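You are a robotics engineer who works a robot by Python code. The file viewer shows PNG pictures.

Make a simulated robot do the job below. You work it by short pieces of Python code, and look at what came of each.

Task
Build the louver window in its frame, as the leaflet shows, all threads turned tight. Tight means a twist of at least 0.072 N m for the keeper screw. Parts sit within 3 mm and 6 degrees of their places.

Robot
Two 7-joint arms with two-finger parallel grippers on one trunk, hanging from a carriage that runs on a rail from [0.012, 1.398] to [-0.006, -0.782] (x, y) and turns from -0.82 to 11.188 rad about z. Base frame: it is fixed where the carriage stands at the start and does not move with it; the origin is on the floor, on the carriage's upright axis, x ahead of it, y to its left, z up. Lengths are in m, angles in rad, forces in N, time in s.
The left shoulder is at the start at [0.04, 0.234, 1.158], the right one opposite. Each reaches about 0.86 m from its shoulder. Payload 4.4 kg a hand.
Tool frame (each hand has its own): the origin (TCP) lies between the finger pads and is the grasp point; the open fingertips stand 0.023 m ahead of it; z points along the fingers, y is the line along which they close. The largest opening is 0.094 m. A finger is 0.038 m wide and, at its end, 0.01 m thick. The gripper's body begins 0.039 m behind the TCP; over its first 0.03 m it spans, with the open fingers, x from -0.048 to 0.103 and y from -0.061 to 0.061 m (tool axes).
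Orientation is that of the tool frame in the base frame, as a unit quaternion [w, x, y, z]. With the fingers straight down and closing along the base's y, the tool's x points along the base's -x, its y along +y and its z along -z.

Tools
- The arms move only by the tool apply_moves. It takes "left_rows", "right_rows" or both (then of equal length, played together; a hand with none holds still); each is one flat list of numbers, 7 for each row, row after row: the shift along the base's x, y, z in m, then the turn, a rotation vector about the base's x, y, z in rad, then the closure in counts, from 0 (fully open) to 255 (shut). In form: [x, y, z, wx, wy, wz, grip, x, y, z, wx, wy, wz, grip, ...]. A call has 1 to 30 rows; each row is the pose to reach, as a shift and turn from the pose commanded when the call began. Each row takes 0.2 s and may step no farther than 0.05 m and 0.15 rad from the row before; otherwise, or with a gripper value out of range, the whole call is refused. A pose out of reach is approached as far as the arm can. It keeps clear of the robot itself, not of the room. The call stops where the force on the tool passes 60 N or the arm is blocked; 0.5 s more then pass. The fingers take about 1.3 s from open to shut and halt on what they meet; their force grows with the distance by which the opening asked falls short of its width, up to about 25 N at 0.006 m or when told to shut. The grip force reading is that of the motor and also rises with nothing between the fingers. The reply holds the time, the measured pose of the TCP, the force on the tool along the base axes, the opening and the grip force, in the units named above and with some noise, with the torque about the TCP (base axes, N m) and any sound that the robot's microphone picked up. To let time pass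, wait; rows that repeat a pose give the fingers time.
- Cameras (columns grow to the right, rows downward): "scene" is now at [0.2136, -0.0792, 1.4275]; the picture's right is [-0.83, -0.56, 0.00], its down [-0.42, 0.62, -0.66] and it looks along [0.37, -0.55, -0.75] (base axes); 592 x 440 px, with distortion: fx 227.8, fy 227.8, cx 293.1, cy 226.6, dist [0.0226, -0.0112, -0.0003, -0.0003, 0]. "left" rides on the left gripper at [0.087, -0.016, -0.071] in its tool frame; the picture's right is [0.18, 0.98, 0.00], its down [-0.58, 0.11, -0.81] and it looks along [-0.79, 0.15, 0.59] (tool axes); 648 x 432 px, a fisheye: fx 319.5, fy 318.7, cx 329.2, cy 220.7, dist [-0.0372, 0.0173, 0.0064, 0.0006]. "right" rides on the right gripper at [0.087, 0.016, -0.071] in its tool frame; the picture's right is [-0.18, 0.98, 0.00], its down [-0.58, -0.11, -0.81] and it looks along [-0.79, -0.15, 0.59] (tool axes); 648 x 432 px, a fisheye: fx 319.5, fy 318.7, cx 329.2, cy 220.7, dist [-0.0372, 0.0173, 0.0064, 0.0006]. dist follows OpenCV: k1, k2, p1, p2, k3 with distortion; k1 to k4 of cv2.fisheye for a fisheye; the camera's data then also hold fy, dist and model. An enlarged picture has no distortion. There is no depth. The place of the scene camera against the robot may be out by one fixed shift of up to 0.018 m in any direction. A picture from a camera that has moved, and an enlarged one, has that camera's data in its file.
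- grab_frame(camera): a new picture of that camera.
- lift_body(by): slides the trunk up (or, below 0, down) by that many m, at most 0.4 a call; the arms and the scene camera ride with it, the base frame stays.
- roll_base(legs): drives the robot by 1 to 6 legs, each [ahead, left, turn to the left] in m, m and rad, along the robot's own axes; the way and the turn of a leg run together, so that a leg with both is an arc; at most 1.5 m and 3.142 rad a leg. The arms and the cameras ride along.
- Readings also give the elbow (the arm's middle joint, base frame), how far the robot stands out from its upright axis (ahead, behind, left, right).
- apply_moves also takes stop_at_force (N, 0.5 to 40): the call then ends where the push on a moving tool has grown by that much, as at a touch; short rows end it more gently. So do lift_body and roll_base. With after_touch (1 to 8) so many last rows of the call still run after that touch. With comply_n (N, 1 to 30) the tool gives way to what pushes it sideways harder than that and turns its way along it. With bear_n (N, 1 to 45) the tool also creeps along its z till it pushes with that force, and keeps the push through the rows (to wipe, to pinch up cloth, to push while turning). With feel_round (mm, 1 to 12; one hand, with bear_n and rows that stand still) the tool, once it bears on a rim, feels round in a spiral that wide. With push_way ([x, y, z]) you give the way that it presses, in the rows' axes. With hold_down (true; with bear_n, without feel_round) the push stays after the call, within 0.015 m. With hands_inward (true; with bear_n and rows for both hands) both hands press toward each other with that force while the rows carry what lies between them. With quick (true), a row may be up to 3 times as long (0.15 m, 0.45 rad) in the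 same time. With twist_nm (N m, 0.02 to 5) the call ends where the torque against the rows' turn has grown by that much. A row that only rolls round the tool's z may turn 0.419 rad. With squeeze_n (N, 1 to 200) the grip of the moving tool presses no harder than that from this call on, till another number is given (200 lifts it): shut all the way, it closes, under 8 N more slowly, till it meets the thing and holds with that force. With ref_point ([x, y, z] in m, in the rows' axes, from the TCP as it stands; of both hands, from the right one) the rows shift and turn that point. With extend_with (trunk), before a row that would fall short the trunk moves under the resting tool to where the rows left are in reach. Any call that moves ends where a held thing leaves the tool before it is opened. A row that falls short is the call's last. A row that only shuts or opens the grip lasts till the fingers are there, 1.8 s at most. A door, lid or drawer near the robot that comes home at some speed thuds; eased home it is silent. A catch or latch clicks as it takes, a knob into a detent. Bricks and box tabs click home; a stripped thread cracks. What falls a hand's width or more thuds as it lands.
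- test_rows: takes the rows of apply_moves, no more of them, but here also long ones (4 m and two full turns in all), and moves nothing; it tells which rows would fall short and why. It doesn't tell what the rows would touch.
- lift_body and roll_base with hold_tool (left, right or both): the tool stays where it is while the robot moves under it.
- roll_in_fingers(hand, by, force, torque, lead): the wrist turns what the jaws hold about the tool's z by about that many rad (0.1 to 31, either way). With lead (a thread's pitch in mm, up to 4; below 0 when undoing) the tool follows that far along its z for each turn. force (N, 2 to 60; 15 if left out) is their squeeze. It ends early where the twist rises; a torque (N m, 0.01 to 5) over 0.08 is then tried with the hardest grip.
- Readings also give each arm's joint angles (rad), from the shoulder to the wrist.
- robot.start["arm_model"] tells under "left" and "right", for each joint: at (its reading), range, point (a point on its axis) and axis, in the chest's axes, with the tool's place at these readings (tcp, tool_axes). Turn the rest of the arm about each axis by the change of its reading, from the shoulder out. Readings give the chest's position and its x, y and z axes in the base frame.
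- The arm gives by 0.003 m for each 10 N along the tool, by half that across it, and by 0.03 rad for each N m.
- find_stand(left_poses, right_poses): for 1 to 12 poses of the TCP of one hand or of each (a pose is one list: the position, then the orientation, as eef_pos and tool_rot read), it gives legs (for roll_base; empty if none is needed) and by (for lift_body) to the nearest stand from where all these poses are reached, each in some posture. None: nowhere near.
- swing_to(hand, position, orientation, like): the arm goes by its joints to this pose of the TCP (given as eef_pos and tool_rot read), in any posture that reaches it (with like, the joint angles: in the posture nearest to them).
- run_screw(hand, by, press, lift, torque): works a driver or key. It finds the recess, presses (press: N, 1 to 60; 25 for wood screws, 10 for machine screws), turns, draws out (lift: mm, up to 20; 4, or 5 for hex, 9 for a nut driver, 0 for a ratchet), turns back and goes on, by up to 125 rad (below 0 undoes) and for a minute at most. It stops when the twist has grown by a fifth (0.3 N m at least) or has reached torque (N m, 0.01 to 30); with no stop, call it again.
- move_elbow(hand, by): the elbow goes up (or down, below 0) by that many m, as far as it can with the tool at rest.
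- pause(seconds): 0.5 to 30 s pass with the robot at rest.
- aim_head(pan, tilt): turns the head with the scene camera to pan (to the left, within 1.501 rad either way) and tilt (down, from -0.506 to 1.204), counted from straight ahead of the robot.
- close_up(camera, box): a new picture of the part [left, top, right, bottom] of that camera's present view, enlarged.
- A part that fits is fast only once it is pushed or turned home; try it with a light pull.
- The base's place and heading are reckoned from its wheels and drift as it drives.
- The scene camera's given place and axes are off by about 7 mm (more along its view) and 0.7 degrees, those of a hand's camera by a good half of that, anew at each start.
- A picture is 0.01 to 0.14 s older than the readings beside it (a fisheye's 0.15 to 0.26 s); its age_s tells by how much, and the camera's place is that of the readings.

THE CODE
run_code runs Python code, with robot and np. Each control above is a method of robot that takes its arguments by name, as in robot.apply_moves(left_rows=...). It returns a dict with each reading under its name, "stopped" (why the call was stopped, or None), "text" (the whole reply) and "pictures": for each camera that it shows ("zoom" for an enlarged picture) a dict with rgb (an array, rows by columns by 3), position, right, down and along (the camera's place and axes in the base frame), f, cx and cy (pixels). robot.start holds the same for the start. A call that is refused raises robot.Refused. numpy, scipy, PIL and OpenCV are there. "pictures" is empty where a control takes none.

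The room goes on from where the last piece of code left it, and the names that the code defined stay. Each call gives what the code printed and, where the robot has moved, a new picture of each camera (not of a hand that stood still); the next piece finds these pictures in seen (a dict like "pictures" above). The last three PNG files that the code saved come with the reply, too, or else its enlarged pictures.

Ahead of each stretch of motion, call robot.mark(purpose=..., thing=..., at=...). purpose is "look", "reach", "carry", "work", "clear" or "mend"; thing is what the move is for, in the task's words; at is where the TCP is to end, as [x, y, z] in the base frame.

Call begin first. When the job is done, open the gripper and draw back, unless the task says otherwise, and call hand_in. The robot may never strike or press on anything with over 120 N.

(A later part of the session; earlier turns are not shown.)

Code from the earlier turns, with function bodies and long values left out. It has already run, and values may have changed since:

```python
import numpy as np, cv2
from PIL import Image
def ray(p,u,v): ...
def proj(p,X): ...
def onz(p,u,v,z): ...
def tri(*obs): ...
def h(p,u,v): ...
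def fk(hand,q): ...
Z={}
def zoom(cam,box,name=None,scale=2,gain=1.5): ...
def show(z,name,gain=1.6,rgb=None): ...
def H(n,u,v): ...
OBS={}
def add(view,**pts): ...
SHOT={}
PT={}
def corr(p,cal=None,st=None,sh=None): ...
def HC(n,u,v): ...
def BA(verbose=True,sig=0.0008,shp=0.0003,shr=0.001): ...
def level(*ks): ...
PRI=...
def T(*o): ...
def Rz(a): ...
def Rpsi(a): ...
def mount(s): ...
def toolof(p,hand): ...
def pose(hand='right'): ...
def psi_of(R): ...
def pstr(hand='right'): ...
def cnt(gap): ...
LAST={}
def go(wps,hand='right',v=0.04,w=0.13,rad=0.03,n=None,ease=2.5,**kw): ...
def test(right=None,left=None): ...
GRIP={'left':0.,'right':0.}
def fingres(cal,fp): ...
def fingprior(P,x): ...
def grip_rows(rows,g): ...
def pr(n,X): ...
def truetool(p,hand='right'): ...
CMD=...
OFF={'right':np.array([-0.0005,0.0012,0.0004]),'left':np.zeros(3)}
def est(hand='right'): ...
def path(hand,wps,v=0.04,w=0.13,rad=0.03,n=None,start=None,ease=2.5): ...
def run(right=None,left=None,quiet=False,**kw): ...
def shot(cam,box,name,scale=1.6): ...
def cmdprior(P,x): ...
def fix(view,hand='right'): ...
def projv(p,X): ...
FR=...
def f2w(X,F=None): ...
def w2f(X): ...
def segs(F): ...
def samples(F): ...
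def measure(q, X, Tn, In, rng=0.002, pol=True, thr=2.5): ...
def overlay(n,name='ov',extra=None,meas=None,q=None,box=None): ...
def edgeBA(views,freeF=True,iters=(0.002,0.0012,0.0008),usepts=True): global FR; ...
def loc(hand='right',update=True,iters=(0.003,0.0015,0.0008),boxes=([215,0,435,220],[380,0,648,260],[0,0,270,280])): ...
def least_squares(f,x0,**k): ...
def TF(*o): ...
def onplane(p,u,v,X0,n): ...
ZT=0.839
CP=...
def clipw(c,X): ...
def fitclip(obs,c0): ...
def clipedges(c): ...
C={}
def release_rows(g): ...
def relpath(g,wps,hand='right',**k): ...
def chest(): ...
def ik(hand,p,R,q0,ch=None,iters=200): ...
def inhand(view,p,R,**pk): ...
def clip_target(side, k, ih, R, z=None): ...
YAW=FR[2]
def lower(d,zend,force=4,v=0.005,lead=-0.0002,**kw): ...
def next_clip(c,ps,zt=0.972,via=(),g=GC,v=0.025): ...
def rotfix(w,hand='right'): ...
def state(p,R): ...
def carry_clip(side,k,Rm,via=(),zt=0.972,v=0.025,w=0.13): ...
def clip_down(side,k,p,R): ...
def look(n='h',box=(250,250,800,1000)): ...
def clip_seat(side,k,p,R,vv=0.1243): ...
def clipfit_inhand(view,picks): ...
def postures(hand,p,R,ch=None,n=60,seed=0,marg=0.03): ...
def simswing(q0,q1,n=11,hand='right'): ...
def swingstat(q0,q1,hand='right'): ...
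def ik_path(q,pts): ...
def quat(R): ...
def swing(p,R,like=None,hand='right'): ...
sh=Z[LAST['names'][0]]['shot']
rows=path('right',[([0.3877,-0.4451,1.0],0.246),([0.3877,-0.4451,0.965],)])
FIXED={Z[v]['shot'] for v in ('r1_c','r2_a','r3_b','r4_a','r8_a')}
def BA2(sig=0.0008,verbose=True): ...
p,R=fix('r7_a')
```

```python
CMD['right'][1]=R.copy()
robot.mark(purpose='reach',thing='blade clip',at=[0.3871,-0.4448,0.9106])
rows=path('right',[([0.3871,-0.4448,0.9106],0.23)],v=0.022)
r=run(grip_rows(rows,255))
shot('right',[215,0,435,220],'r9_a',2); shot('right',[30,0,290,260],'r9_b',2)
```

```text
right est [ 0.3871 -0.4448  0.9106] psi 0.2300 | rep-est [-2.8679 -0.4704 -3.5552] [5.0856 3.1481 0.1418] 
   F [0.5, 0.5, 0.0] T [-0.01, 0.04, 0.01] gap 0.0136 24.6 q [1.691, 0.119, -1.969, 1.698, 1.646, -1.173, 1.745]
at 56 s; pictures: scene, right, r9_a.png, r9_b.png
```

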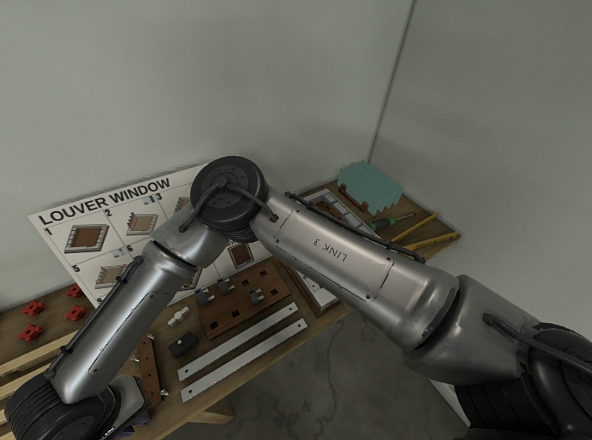

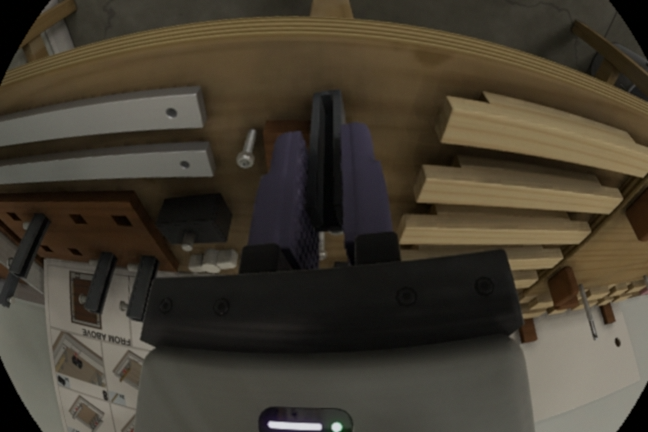

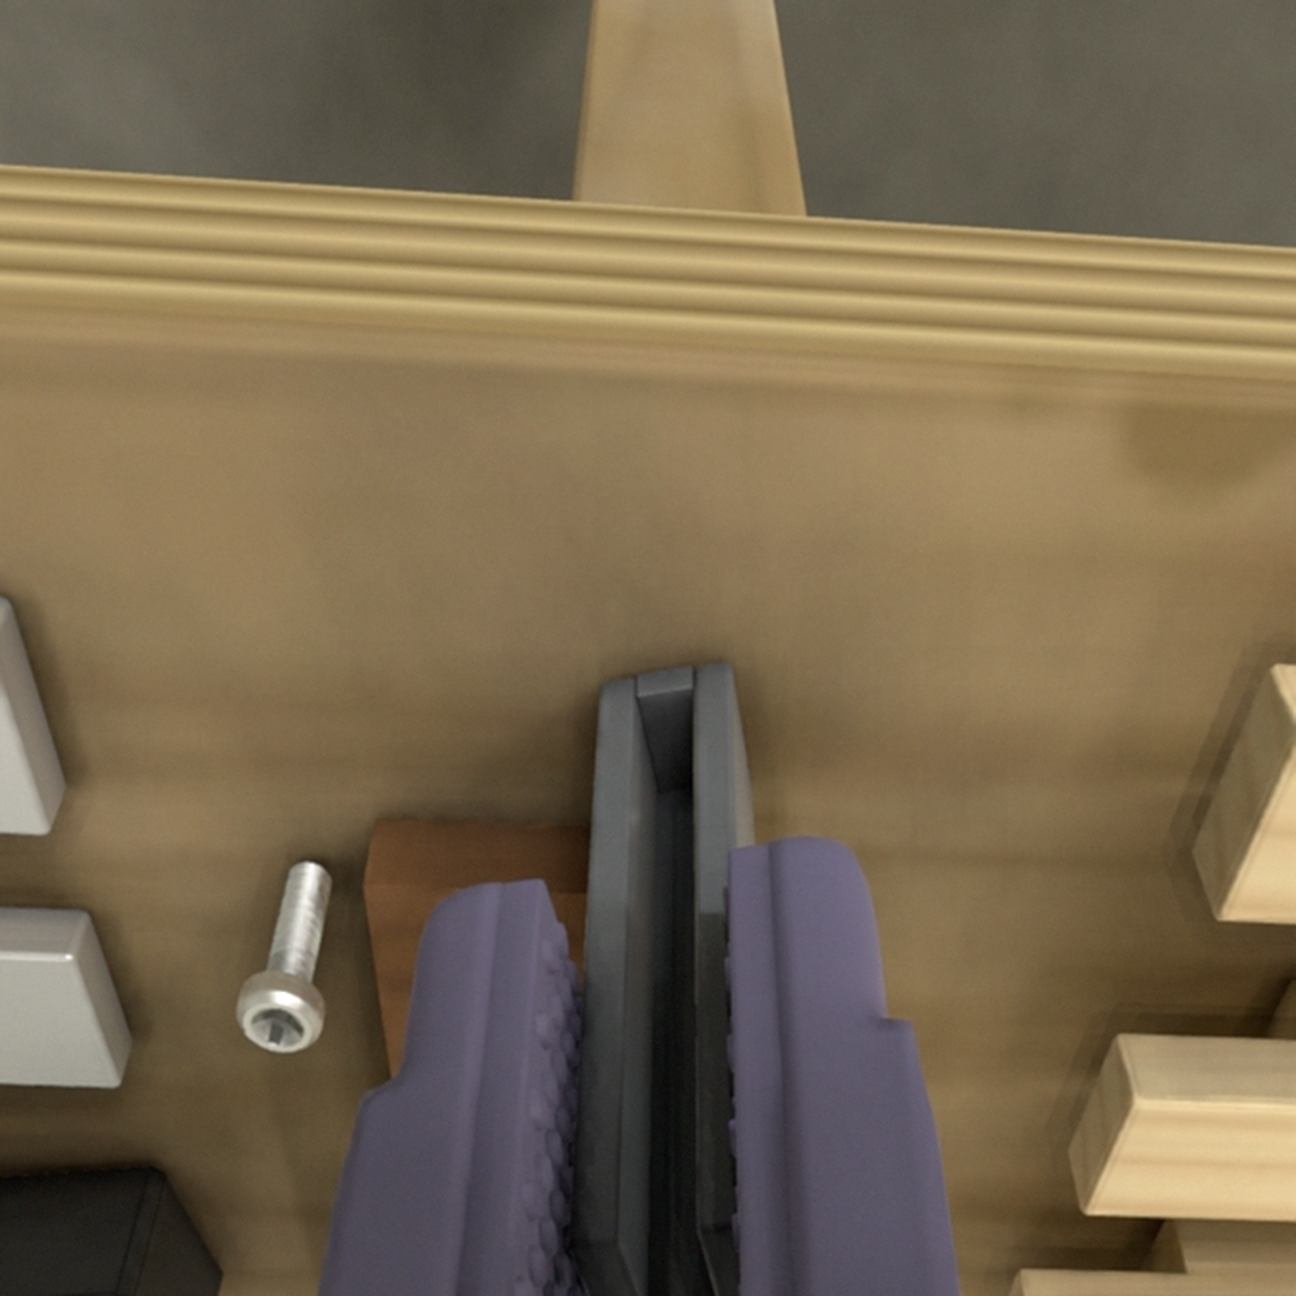

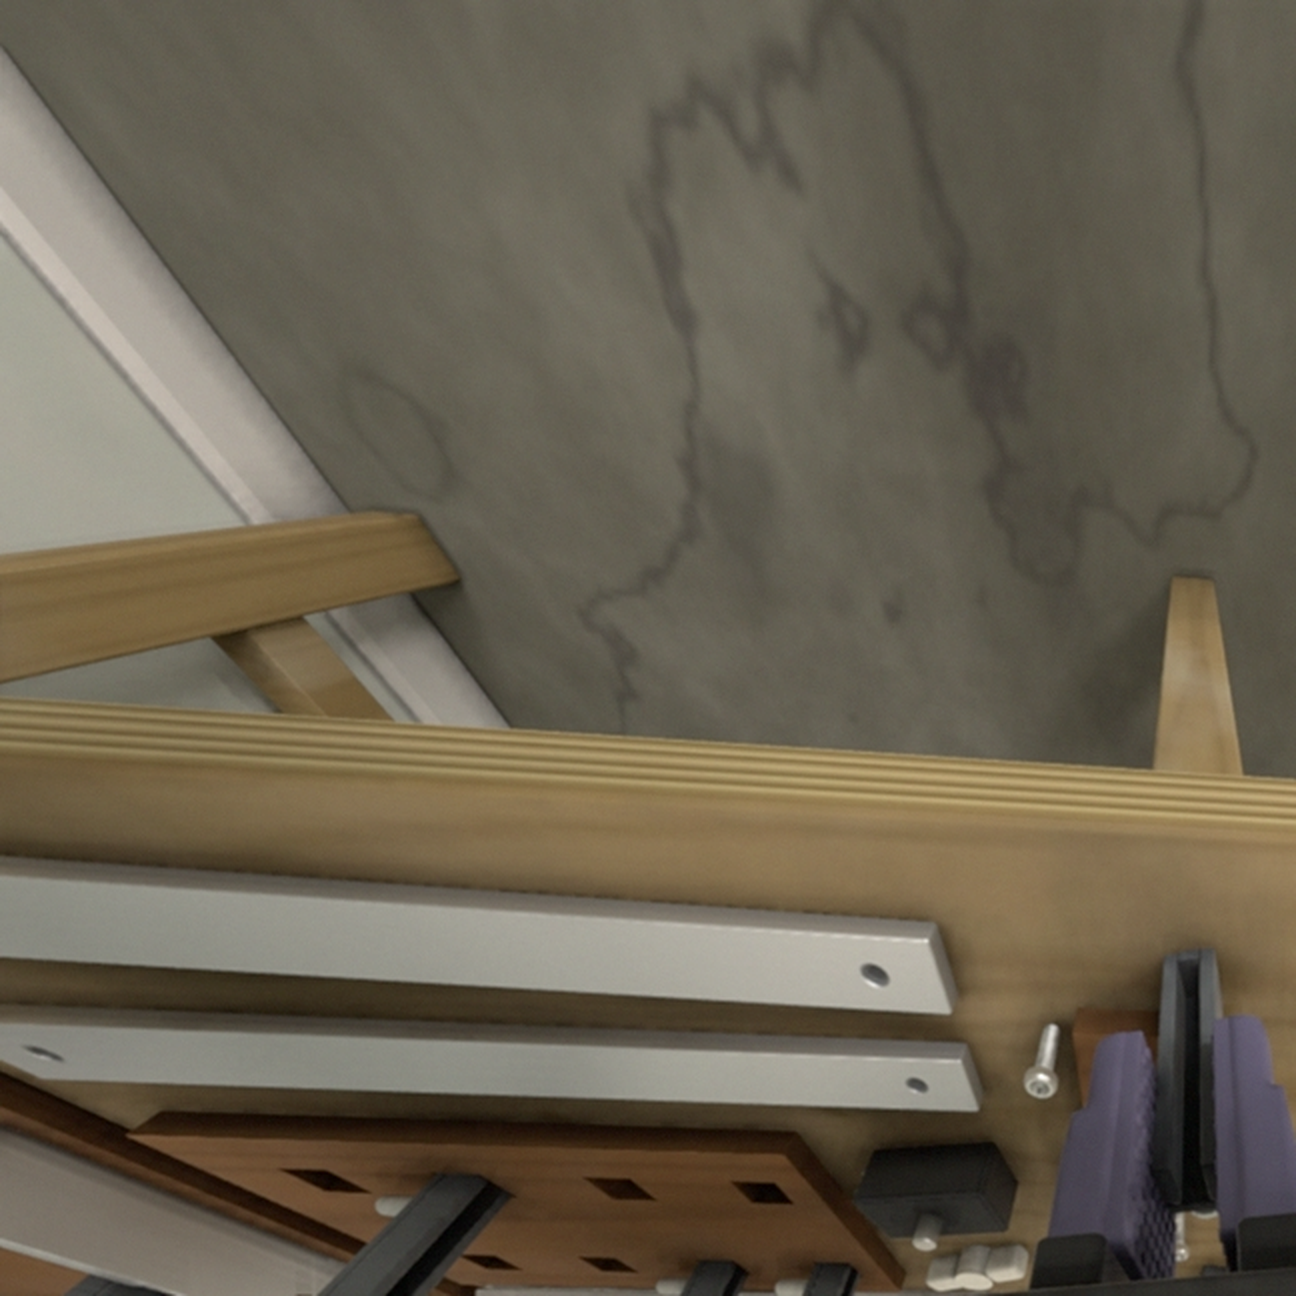

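```python
def pnp(obs,update=True,hand='right'):
    v0=obs[0][0]; sh=Z[v0]['shot']
    def res(x):
        out=[]
        for v,k,u,w in obs:
            q=corr(Z[v],sh=x); o,d=ray(q,*H(v,u,w)[1:]); X=PT[k] if isinstance(k,str) else np.array(k); e=X-o; out.append(np.cross(e,d)/np.hypot(0.0002,0.0008*np.linalg.norm(e)))
        return np.r_[np.concatenate(out),x/([.002]*3+[.003]*3)]
    s=least_squares(res,np.zeros(6),loss='soft_l1',x_scale=1e-3); SHOT[sh]=s.x
    print('res',np.round(np.linalg.norm(s.fun[:-6].reshape(-1,3),axis=1),1))
    p,R=truetool(Z[v0],hand); e,Re=est(hand); print('true',p,'psi %.4f'%psi_of(R),R[:2,2],'-est',(p-e)*1000,'-rep',(p-toolof(Z[v0],hand)[0])*1000)
    if update: OFF[hand]=p-CMD[hand][0]
    return p,R
p,R=pnp([('r9_b','SBl',874,975),('r9_b','SAl',916,1085),('r9_b','SAr',42,1054),('r9_a','Sc4',279,1028),('r9_b','stud',925,1241),('r9_b','N1nr',730,1181),('r9_b','N1nl',773,1183),('r9_b','N1fl',792,1204),('r9_b','Rnr',128,1133),('r9_b','N2nr',583,1177),('r9_b','N2fl',656,1200)])
a=inhand('r9_a',p,R,b0=((603,682),ZT),b1=((731,662),ZT),t0=((575,1250),ZT+0.074),t1=((738,1225),ZT+0.074))
c=np.array(C[8]); ih={k:R.T@(clipw(c,X)-p) for k,X in dict(pin=[0.0238,0,0.0205],head=[0.0195,0,0.0631],FL=CP['FL'],fl=CP['fl']).items()}; print({k:v*1000 for k,v in ih.items()})
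```

```text
res [0.3 0.8 0.6 1.8 2.4 1.7 1.3 1.1 0.4 0.1 0.3]
true [ 0.3858 -0.4443  0.9082] psi 0.2319 [0.     0.0063] -est [-1.3467  0.4787 -2.4389] -rep [1.5213 0.9491 1.1163]
b0 [ 0.3806 -0.4518  0.839 ] [ 6.8274 -6.5563 69.1122]
b1 [ 0.3778 -0.4385  0.839 ] [ 6.4793  7.0155 69.196 ]
t0 [ 0.3822 -0.4523  0.913 ] [ 5.2464 -6.8797 -4.889 ]
t1 [ 0.3787 -0.44    0.913 ] [ 5.8638  5.806  -4.812 ]
{'pin': array([-24.9627,  -1.1557,  48.692 ]), 'head': array([-20.7259,  -0.8842,   6.0865]), 'FL': array([ 6.7513,  5.6934, 69.1874]), 'fl': array([ 6.1421,  5.9462, -4.8116])}
at 56 s; pictures: none, as the robot has not moved
```

```python
ih={'pin':np.array([-0.025,0,0.0487]),'head':np.array([-0.0207,0,0.0061])}
rotfix([0.004,0.001,0])
Rp=Rpsi(np.pi/2+YAW)
t=clip_target(1,4,ih['pin'],Rp); t[1]-=0.003; e,_=est(); print(t)
rows=path('right',[([e[0],e[1],1.01],),([0.54,-0.91,1.015],1.3),([t[0],t[1],1.01],Rp),([t[0],t[1],0.965],)],v=0.04,rad=0.025)
txt=robot.test_rows(right_rows=list(map(float,rows.ravel())))['text']; print(len(rows),txt); assert txt.startswith('every')
robot.mark(purpose='carry',thing='blade clip',at=[float(x) for x in t])
r=run(rows); p,R=loc(); state(p,R)
robot.pause(seconds=0.5); p,R=loc(); state(p,R); look(box=(150,150,900,1000))
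z=shot('scene',[225,150,345,290],'s9')
```

```text
[ 0.6546 -0.8917  0.9187]
21 every row is in reach
right est [ 0.6546 -0.8917  0.965 ] psi 1.5575 | rep-est [-1.7908 -1.9685 -1.1533] [-3.7902  1.4567 -0.813 ] 
   F [-0.3, 0.0, -1.0] T [-0.01, -0.01, 0.04] gap 0.0136 24.9 q [1.866, 1.176, -2.044, 1.635, 1.67, -1.37, -0.7]
L16_0:n84,med0.07 L16_1:n143,med0.09 L16_2:n110,med0.05 sd [0.1399 0.1925 0.0951 1.0173 0.5915 0.2555]
L16 true [ 0.6538 -0.8948  0.9648] psi 1.5547 z [-0.0006 -0.0045] | -est [-0.7924 -3.0749 -0.2186] | -rep [ 0.9985 -1.1064  0.9347] | rot-cmd [-4.5431  0.5771 -2.7486]
pin in frame [ 95.3302 118.1931 915.9681] head [ 95.3407 114.087  958.5872]
L17_0:n79,med0.06 L17_1:n144,med0.09 L17_2:n107,med0.05 sd [0.1371 0.1992 0.0975 1.062  0.5806 0.2512]
L17 true [ 0.6534 -0.8952  0.9649] psi 1.5535 z [-0.0017 -0.0042] | -est [-0.396  -0.3912  0.1273] | -rep [ 0.6828 -1.5772  1.282 ] | rot-cmd [-4.2144  1.7334 -4.0249]
pin in frame [ 94.9146 117.8121 916.1032] head [ 94.9692 113.6925 958.7209]
at 61 s; pictures: scene, right, ov1.png, s9.png
```

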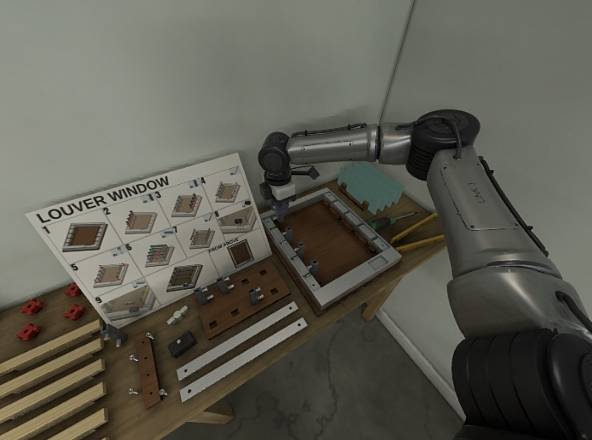

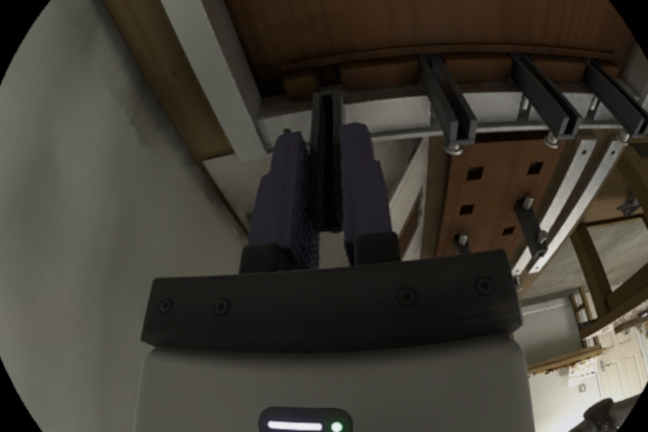

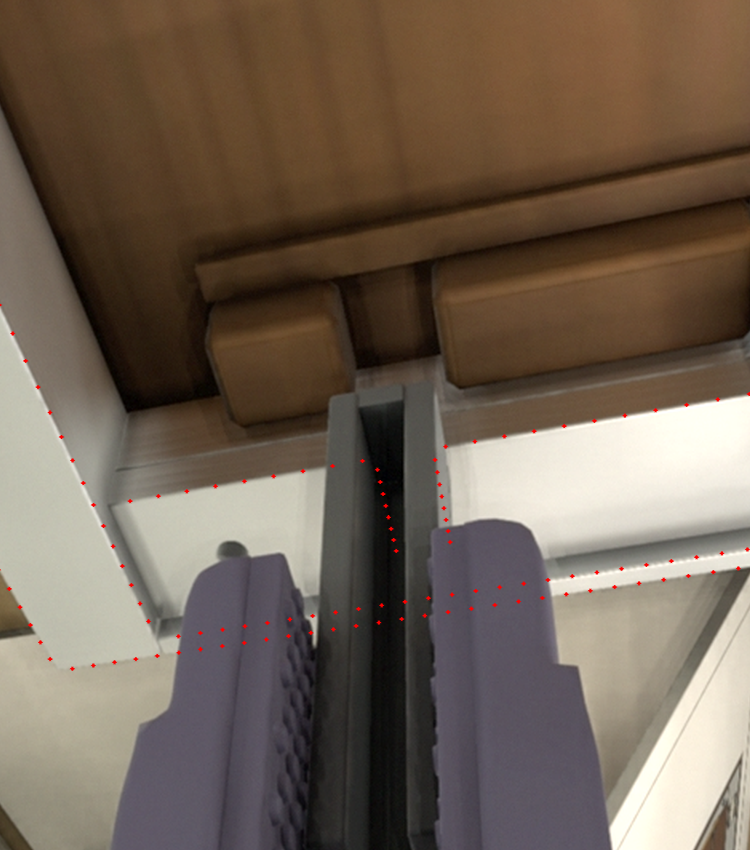

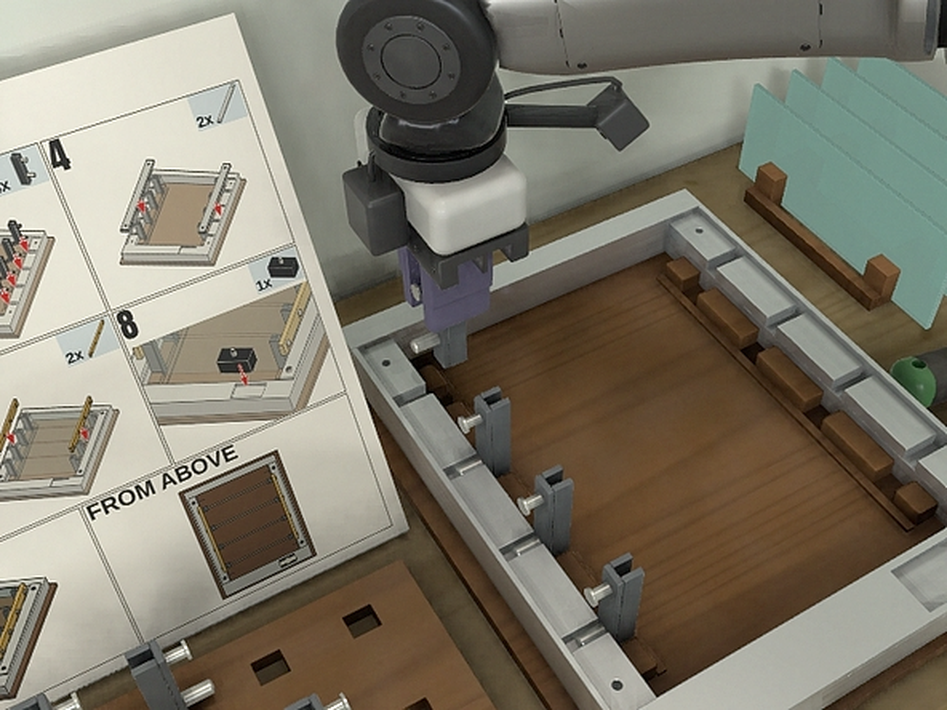

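```python
def clip_down(side,k,p,R,lead=0.002):
    a=state(p,R); d=Rz(YAW)@[(k-2.5)*FR[12]-a[0],side*0.1228-a[1],0]
    r=lower(d,p[2]+0.8748-a[2],lead=lead); p,R=loc(); state(p,R); return r,p,R
r,p,R=clip_down(1,4,p,R,lead=0.004); look(box=(150,150,900,1000))
```

```text
pin in frame [ 94.9146 117.8121 916.1032] head [ 94.9692 113.6925 958.7209]
aim was [ 0.6546 -0.8902  0.9236]
right est [ 0.6539 -0.8886  0.928 ] psi 1.5575 | rep-est [0. 0. 0.] [-5.3214  4.846  -1.0313] 
   F [-0.6, 1.0, -0.4] T [0.0, 0.05, 0.0] gap 0.0136 24.8 q [1.785, 1.152, -2.044, 1.613, 1.649, -1.299, -0.693]
>> stopped in row 9 (right hand): the force on the tool changed by as much as was asked; the commanded pose now lies on the row's line, as far along as the tool got ["stopped in row 9 (right hand): the force on the tool changed by as much as was asked; the commanded pose now lies on the row's line, as far along as the tool got"]
L18_0:n57,med0.05 L18_1:n112,med0.10 L18_2:n86,med0.06 sd [0.1408 0.1582 0.0779 0.9856 0.7191 0.2633]
L18 true [ 0.6553 -0.8896  0.9291] psi 1.5536 z [-0.004 -0.005] | -est [ 1.4424 -0.9814  1.1447] | -rep [ 1.4424 -0.9814  1.1447] | rot-cmd [-4.9629  4.0043 -3.891 ]
pin in frame [ 96.6434 123.4023 880.2768] head [ 96.7949 119.3158 922.8976]
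at 63 s; pictures: scene, right, ov1.png
```

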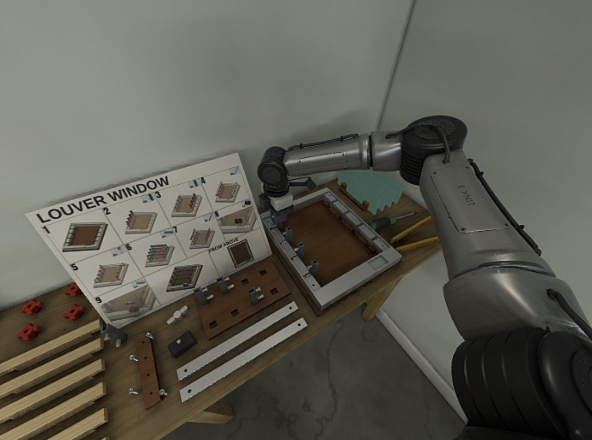

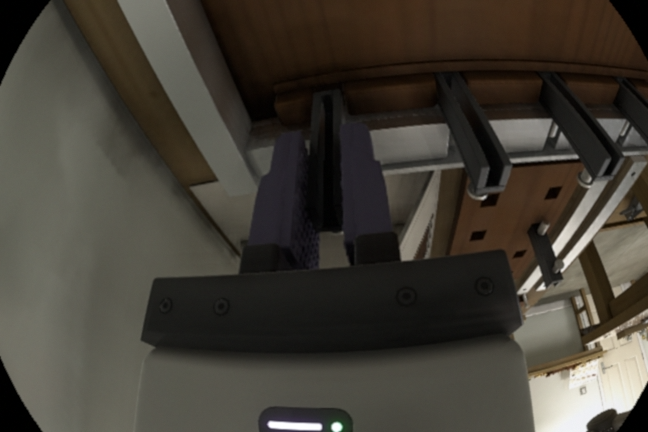

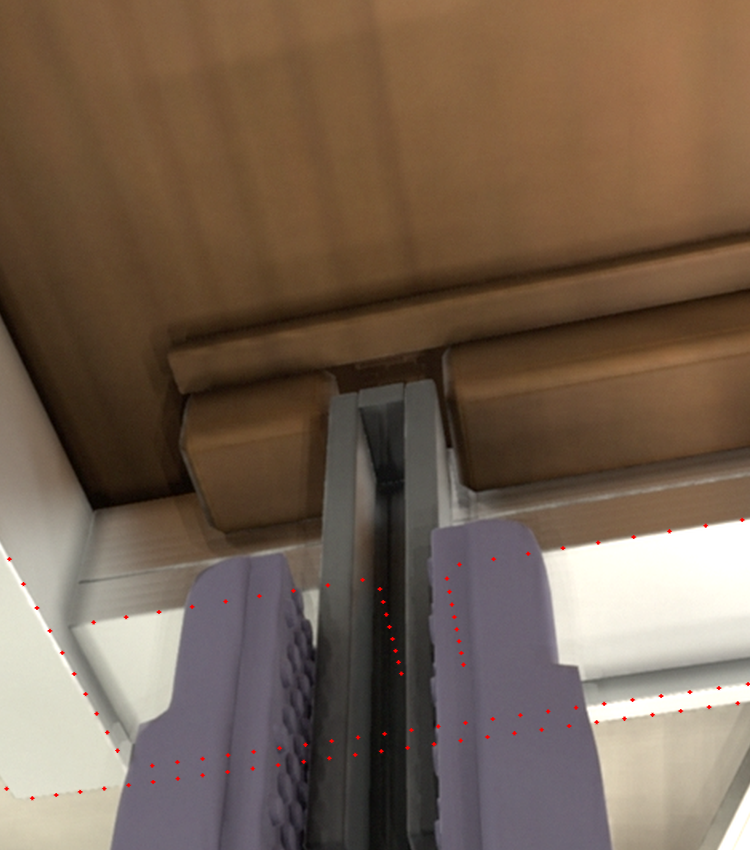

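```python
r=lower([-0.001,0.0006],p[2]+0.8680-0.8803,v=0.003); p,R=loc(); state(p,R); look(box=(300,300,800,800))
```

```text
aim was [ 0.6543 -0.889   0.9168]
right est [ 0.6533 -0.8865  0.9211] psi 1.5575 | rep-est [0. 0. 0.] [-3.9072  3.5401 -1.4506] 
   F [-0.1, 1.0, 0.2] T [0.06, 0.0, 0.02] gap 0.0136 25.1 q [1.768, 1.152, -2.042, 1.614, 1.641, -1.283, -0.688]
>> stopped in row 6 (right hand): the force on the tool changed by as much as was asked; the commanded pose now lies on the row's line, as far along as the tool got ["stopped in row 6 (right hand): the force on the tool changed by as much as was asked; the commanded pose now lies on the row's line, as far along as the tool got"]
L19_0:n54,med0.07 L19_1:n105,med0.09 L19_2:n84,med0.06 sd [0.1385 0.1444 0.0802 0.9299 0.7318 0.253 ]
L19 true [ 0.6545 -0.8892  0.9215] psi 1.5538 z [-0.0016 -0.0052] | -est [ 1.1644 -2.6327  0.392 ] | -rep [ 1.1644 -2.6327  0.392 ] | rot-cmd [-5.2316  1.5447 -3.6793]
pin in frame [ 95.9041 123.8218 872.6624] head [ 95.9515 119.7455 915.2844]
at 65 s; pictures: scene, right, ov1.png
```

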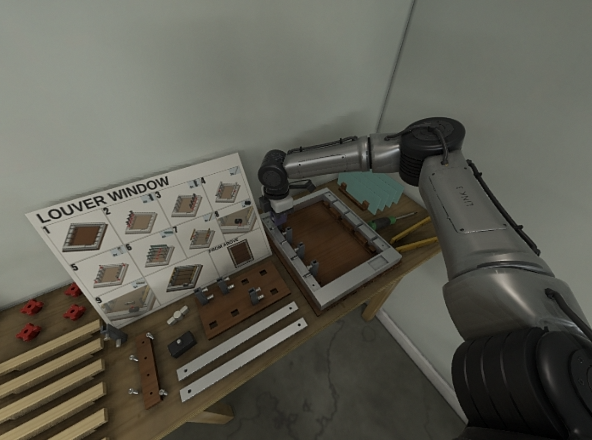

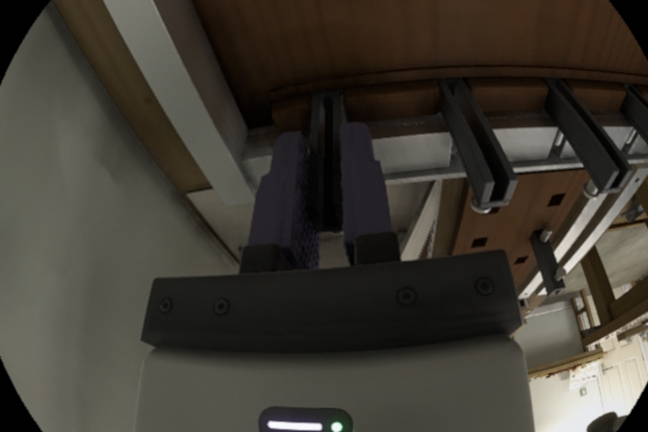

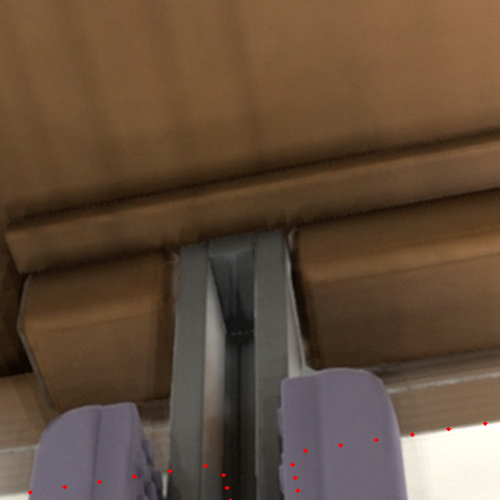

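```python
r=lower([0.0,0.0009],p[2]+0.8680-0.8727,v=0.003); p,R=loc(); state(p,R); look(box=(300,300,800,800))
```

```text
right est [ 0.6545 -0.8883  0.9168] psi 1.5575 | rep-est [-0.3184  1.8036  0.6748] [-1.5734 -0.2469 -1.1769] 
   F [0.7, 1.4, 0.4] T [0.08, -0.08, 0.01] gap 0.0136 25.1 q [1.759, 1.154, -2.04, 1.616, 1.635, -1.272, -0.688]
L20_0:n51,med0.06 L20_1:n96,med0.06 L20_2:n79,med0.05 sd [0.1357 0.142  0.0773 0.9165 0.7142 0.2467]
L20 true [ 0.654  -0.889   0.9191] psi 1.5542 z [ 0.0004 -0.002 ] | -est [-0.454  -0.7604  2.2842] | -rep [-0.1356 -2.564   1.6094] | rot-cmd [-2.0239 -0.4123 -3.26  ]
pin in frame [ 95.5314 124.113  870.3269] head [ 95.4988 119.8991 912.9354]
at 66 s; pictures: scene, right, ov1.png
```

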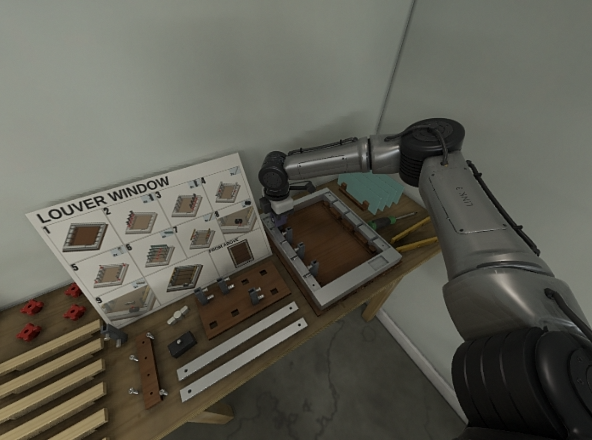

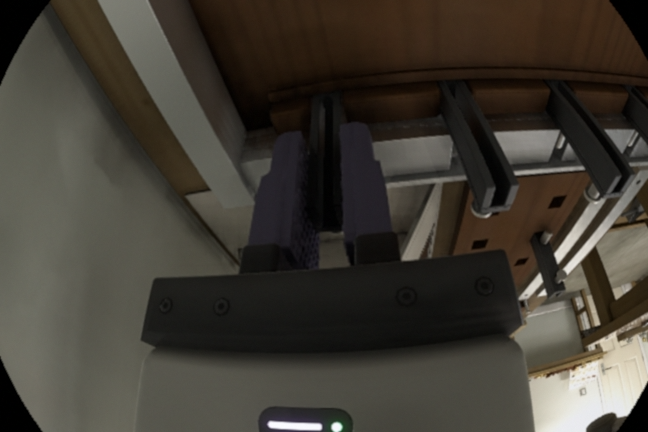

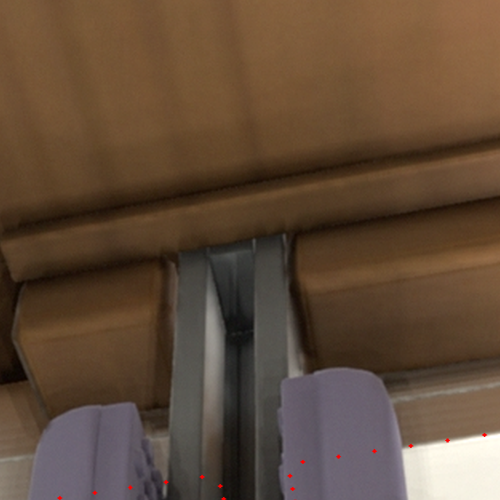

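```python
OFF['right'][2]-=0.0015
hc={k:np.mean([PT[k+c] for c in ('fl','fr','nl','nr')],0) for k in ('N1','N2','N4','F3','F4')}
A=np.array([[1,0,0],[1,1,0],[1,3,0],[1,2,1],[1,3,1]],float); co=np.linalg.lstsq(A,np.array(list(hc.values()))[:,:2],rcond=None)[0]; print(co)
al=np.arctan2(co[1,1],co[1,0])
C[4]=np.r_[np.array([1,2,0])@co,al]; C[5]=np.r_[np.array([1,1,1])@co,al]; C[6]=np.r_[np.array([1,0,1])@co,al]; print(C[4],C[5],C[6])
def hold(rows,n=1): return np.vstack([rows]+[rows[-1:]]*n)
def lower(d,zend,force=4,v=0.005,lead=-0.0002,**kw):
    e,_=est(); t=e+np.r_[d[0],d[1],0]
    n=max(1,int(np.ceil((t[2]-lead-zend)/v))); zs=np.linspace(t[2]-lead,zend,n+1)
    rows=np.array([np.r_[t[:2]-e[:2],z_-e[2],0,0,0,GRIP['right']] for z_ in zs])
    return run(hold(rows),stop_at_force=force,**kw)
rotfix([-0.003,0.001,-0.003])
e,_=est()
r=next_clip(C[4],al+np.pi,zt=0.985,via=[([0.56,-0.885,0.99],)],v=0.035)
p,R=loc(); look('g4')
```

```text
[[ 0.4822 -0.6116]
 [-0.0007 -0.0541]
 [ 0.0648 -0.0009]]
[ 0.4809 -0.7197 -1.5832] [ 0.5464 -0.6665 -1.5832] [ 0.5471 -0.6125 -1.5832]
16 every row is in reach
right est [ 0.4809 -0.7197  0.9106] psi 1.5584 | rep-est [-1.4984  1.2095 -0.817 ] [-2.2868  1.0969 -1.1272] 
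   F [-1.9, 0.2, 0.8] T [0.0, 0.07, -0.01] gap 0.0136 24.9 q [1.74, 0.909, -2.035, 2.133, 1.485, -1.239, 0.093]
L21_0:n0,med0.00 L21_1:n0,med0.00 L21_2:n0,med0.00 sd [2. 2. 2. 4. 4. 4.]
L21 true [ 0.4794 -0.7185  0.9098] psi 1.5573 z [-0.0011 -0.0023] | -est [-1.4984  1.2095 -0.817 ] | -rep [-0. -0. -0.] | rot-cmd [-2.2868  1.0969 -1.1272]
at 71 s; pictures: scene, right, ov1.png
```

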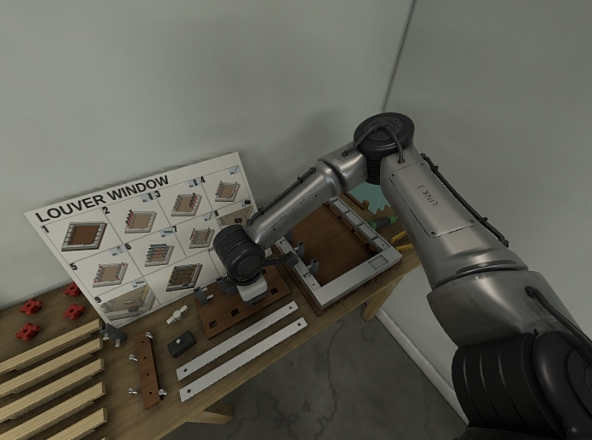

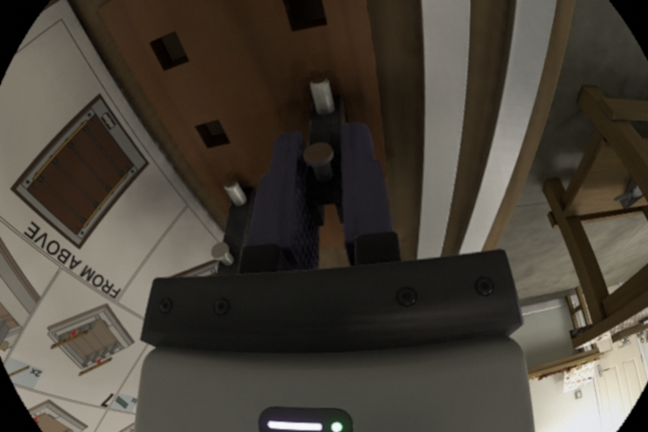

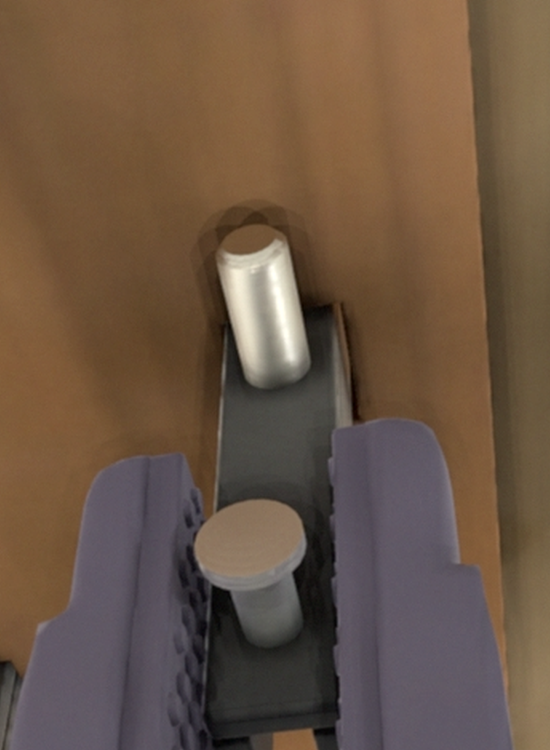

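```python
z=shot('right',[140,0,370,190],'r10',1.6); Z['g4']['shot']=z['shot']
for k in ('F4fl','F4fr','F4nl','F4nr','F3fl','F3fr','F3nl','F3nr','N4fl','N4nl'): print(k,np.round(pr('r10',PT[k])))
```

```text
F4fl [215. 491.]
F4fr [102. 330.]
F4nl [324. 468.]
F4nr [224. 303.]
F3fl [447. 828.]
F3fr [388. 742.]
F3nl [530. 817.]
F3nr [479. 731.]
N4fl [724. 379.]
N4nl [850. 349.]
at 71 s; pictures: r10.png
```

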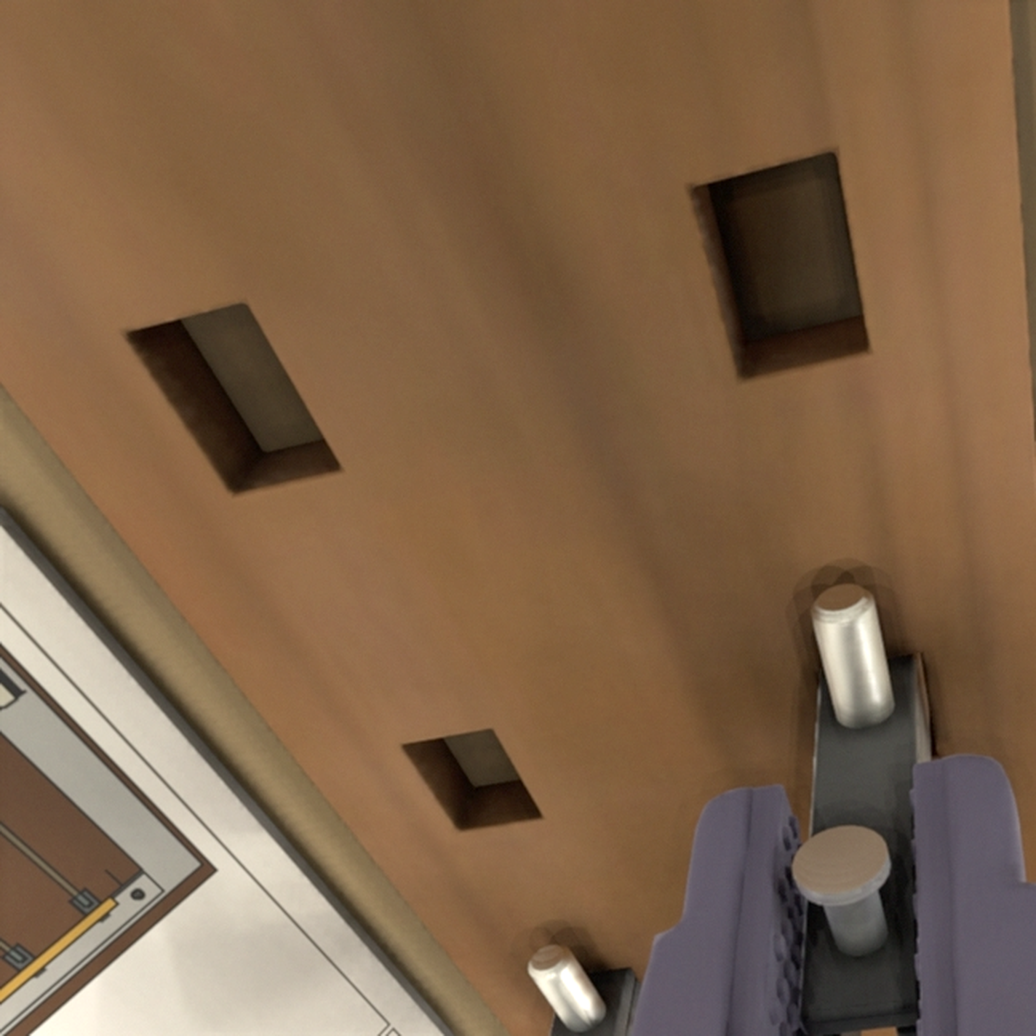

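```python
p,R=pnp([('r10',k,*uv) for k,uv in dict(F4fr=(124,332),F4nr=(246,304),F4nl=(342,469),F4fl=(232,493),F3fr=(400,744),F3nr=(493,729),F3nl=(543,818),F3fl=(457,830),N4fr=(689,187),N4nr=(835,152),N4nl=(872,351),N4fl=(739,380)).items()])
ih=inhand('g4',p,R,pin=((501,490),ZT+0.0205),head=((500,788),ZT+0.0631))
def carry_clip(side,k,Rm,via=(),zt=1.01,v=0.04,w=0.13):
    t=clip_target(side,k,ih['pin'],Rm); t[1]-=side*0.0015; e,_=est(); zh=0.905+ih['pin'][2]
    robot.mark(purpose='carry',thing='blade clip',at=[float(x) for x in t])
    rows=path('right',[([e[0],e[1],zt],)]+list(via)+[([t[0],t[1],zt],Rm),([t[0],t[1],zh],)],v=v,w=w,rad=0.02)
    txt=robot.test_rows(right_rows=list(map(float,rows.ravel())))['text']; print(len(rows),txt); assert txt.startswith('every')
    run(hold(rows)); return loc()
p,R=carry_clip(-1,4,Rp); a=state(p,R); look()
```

```text
res [0.7 1.  0.4 0.5 0.9 1.6 0.2 1.6 0.7 0.4 1.7 1.7]
true [ 0.4813 -0.719   0.9098] psi 1.5581 [-0.0013 -0.0036] -est [ 1.8986 -0.5416  0.0329] -rep [ 1.8986 -0.5416  0.0329]
pin [ 0.4809 -0.743   0.8595] [23.8416  0.0685 50.4022]
head [ 0.4812 -0.7385  0.9021] [19.4288 -0.1141  7.7858]
17 every row is in reach
right est [ 0.652  -1.0874  0.9554] psi 1.5575 | rep-est [-0.8077  1.5084  0.8504] [ 1.0834  2.4189 -1.4751] 
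   F [0.6, 0.0, -0.8] T [-0.01, 0.02, 0.0] gap 0.0136 25.0 q [1.747, 1.477, -1.885, 1.463, 1.606, -1.435, -1.141]
L22_0:n118,med0.06 L22_1:n307,med0.07 L22_2:n108,med0.06 sd [0.0487 0.0539 0.044  0.3003 0.1898 0.1673]
L22 true [ 0.6508 -1.0877  0.9559] psi 1.5549 z [-0.0015  0.0043] | -est [-1.2581 -0.2784  0.4802] | -rep [-0.4505 -1.7869 -0.3702] | rot-cmd [ 4.2674  1.4626 -2.6374]
pin in frame [  94.585  -123.0806  905.3796] head [  94.8437 -118.8494  948.014 ]
at 74 s; pictures: scene, right, ov1.png
```

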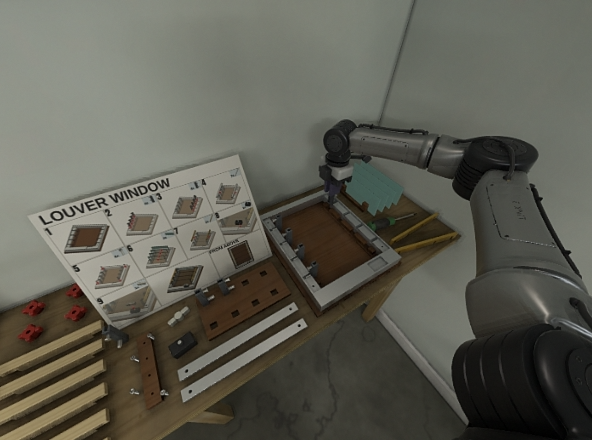

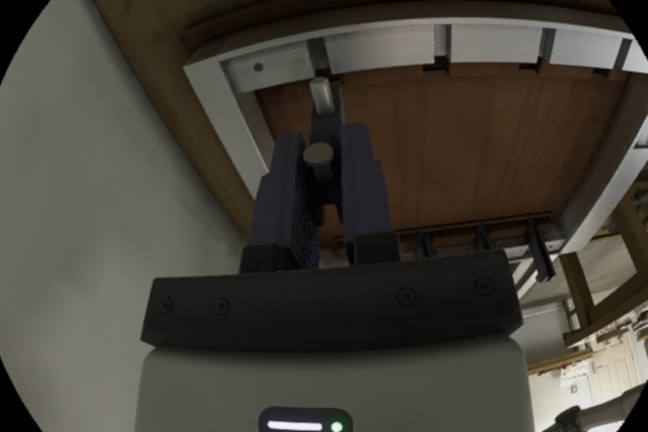

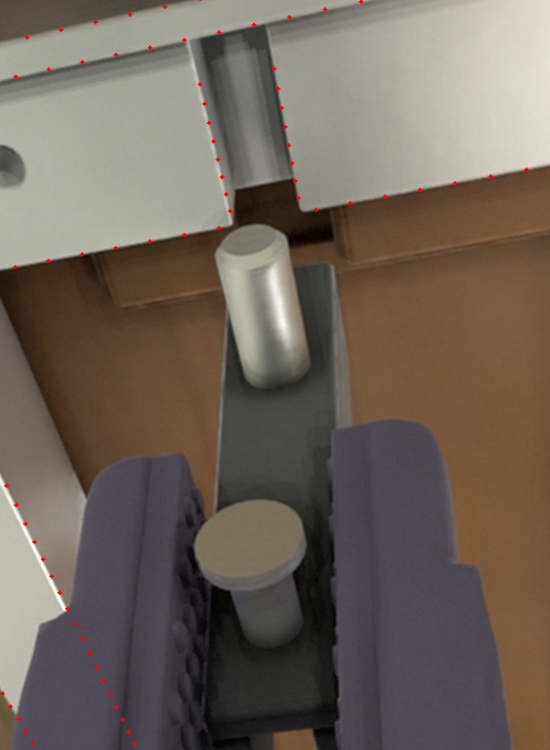

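```python
def insert(side,k,p,R,vv=0.1244):
    a=state(p,R); d=Rz(YAW)@[(k-2.5)*FR[12]-a[0],side*0.1230-a[1],0]
    r=lower(d,p[2]+0.8832-a[2],lead=0.003); p,R=loc(); a=state(p,R)
    if r['stopped']: return r,p,R
    d=Rz(YAW)@[(k-2.5)*FR[12]-a[0],side*vv-a[1],0]
    r=lower(d,p[2]+0.8685-a[2],lead=0.0007,v=0.004,force=5); p,R=loc(); state(p,R); return r,p,R
r,p,R=insert(-1,4,p,R); look(box=(300,300,800,800))
```

```text
pin in frame [  94.585  -123.0806  905.3796] head [  94.8437 -118.8494  948.014 ]
right est [ 0.6522 -1.0876  0.9337] psi 1.5575 | rep-est [-1.3843  0.9683 -0.8245] [ 0.2012  2.2869 -1.1353] 
   F [0.5, -0.1, 0.5] T [-0.01, 0.0, 0.0] gap 0.0136 25.5 q [1.702, 1.468, -1.901, 1.449, 1.613, -1.375, -1.148]
L23_0:n106,med0.07 L23_1:n273,med0.06 L23_2:n91,med0.05 sd [0.0494 0.0503 0.0412 0.3089 0.2013 0.1708]
L23 true [ 0.6516 -1.0881  0.9367] psi 1.5543 z [-0.0022  0.0044] | -est [-0.5488 -0.4865  2.9637] | -rep [ 0.8354 -1.4548  3.7882] | rot-cmd [ 4.394   2.165  -3.1556]
pin in frame [  95.4084 -123.4877  886.161 ] head [  95.6994 -119.2617  928.7958]
aim was [ 0.6522 -1.089   0.919 ]
right est [ 0.6521 -1.0869  0.9191] psi 1.5575 | rep-est [0. 0. 0.] [2.2395 1.5873 0.1673] 
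   F [0.2, 0.7, 0.2] T [0.02, -0.03, -0.04] gap 0.0136 24.9 q [1.669, 1.459, -1.908, 1.438, 1.618, -1.337, -1.152]
>> stopped in row 7 (right hand): the force on the tool changed by as much as was asked; the commanded pose now lies on the row's line, as far along as the tool got ["stopped in row 7 (right hand): the force on the tool changed by as much as was asked; the commanded pose now lies on the row's line, as far along as the tool got"]
L24_0:n97,med0.08 L24_1:n232,med0.05 L24_2:n97,med0.06 sd [0.0467 0.0579 0.0454 0.4049 0.2322 0.1741]
L24 true [ 0.6517 -1.0889  0.9198] psi 1.5548 z [-0.0014  0.0045] | -est [-0.4094 -2.0788  0.7048] | -rep [-0.4094 -2.0788  0.7048] | rot-cmd [ 4.4544  1.4139 -2.7104]
pin in frame [  95.5601 -124.3402  869.265 ] head [  95.8172 -120.117   911.9002]
at 78 s; pictures: scene, right, ov1.png
```

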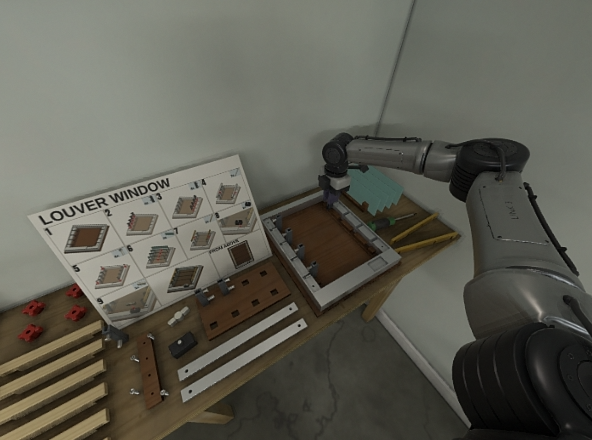

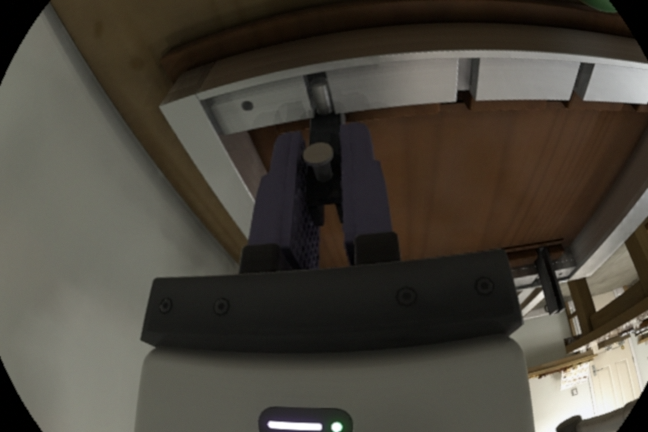

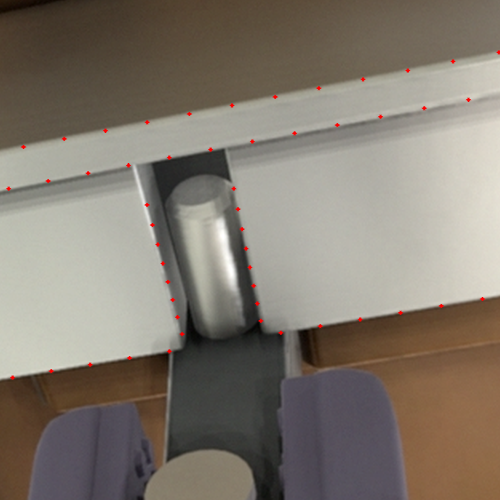

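```python
rotfix([0.002,0.0015,-0.001])
r=next_clip(C[5],al+np.pi,zt=0.985,via=[([0.56,-0.86,0.99],)],v=0.04)
z=shot('right',[215,0,435,220],'g5',1.6); z=shot('right',[270,0,560,200],'r11',1.6)
print({k:np.round(pr('r11',PT[k])) for k in ('F3fl','F3nr','N2fl','N2nr','N1fl','N1nr','SAl','SBl')}); show(Z['g5'],'g5'); Image.open('g5.png').crop((250,250,800,1000)).save('g5.png')
```

```text
19 every row is in reach
right est [ 0.5464 -0.6665  0.9106] psi 1.5584 | rep-est [ 0.4407  0.1074 -0.0854] [ 5.4289  3.3836 -1.2615] 
   F [-2.0, -0.5, 2.4] T [0.01, 0.11, 0.01] gap 0.0136 25.3 q [1.62, 0.78, -1.866, 1.841, 1.538, -1.304, -0.063]
{'F3fl': array([ 71., 441.]), 'F3nr': array([141., 278.]), 'N2fl': array([464., 677.]), 'N2nr': array([560., 580.]), 'N1fl': array([438., 858.]), 'N1nr': array([510., 803.]), 'SAl': array([627., 971.]), 'SBl': array([759., 962.])}
at 83 s; pictures: scene, right, r11.png, g5.png
```

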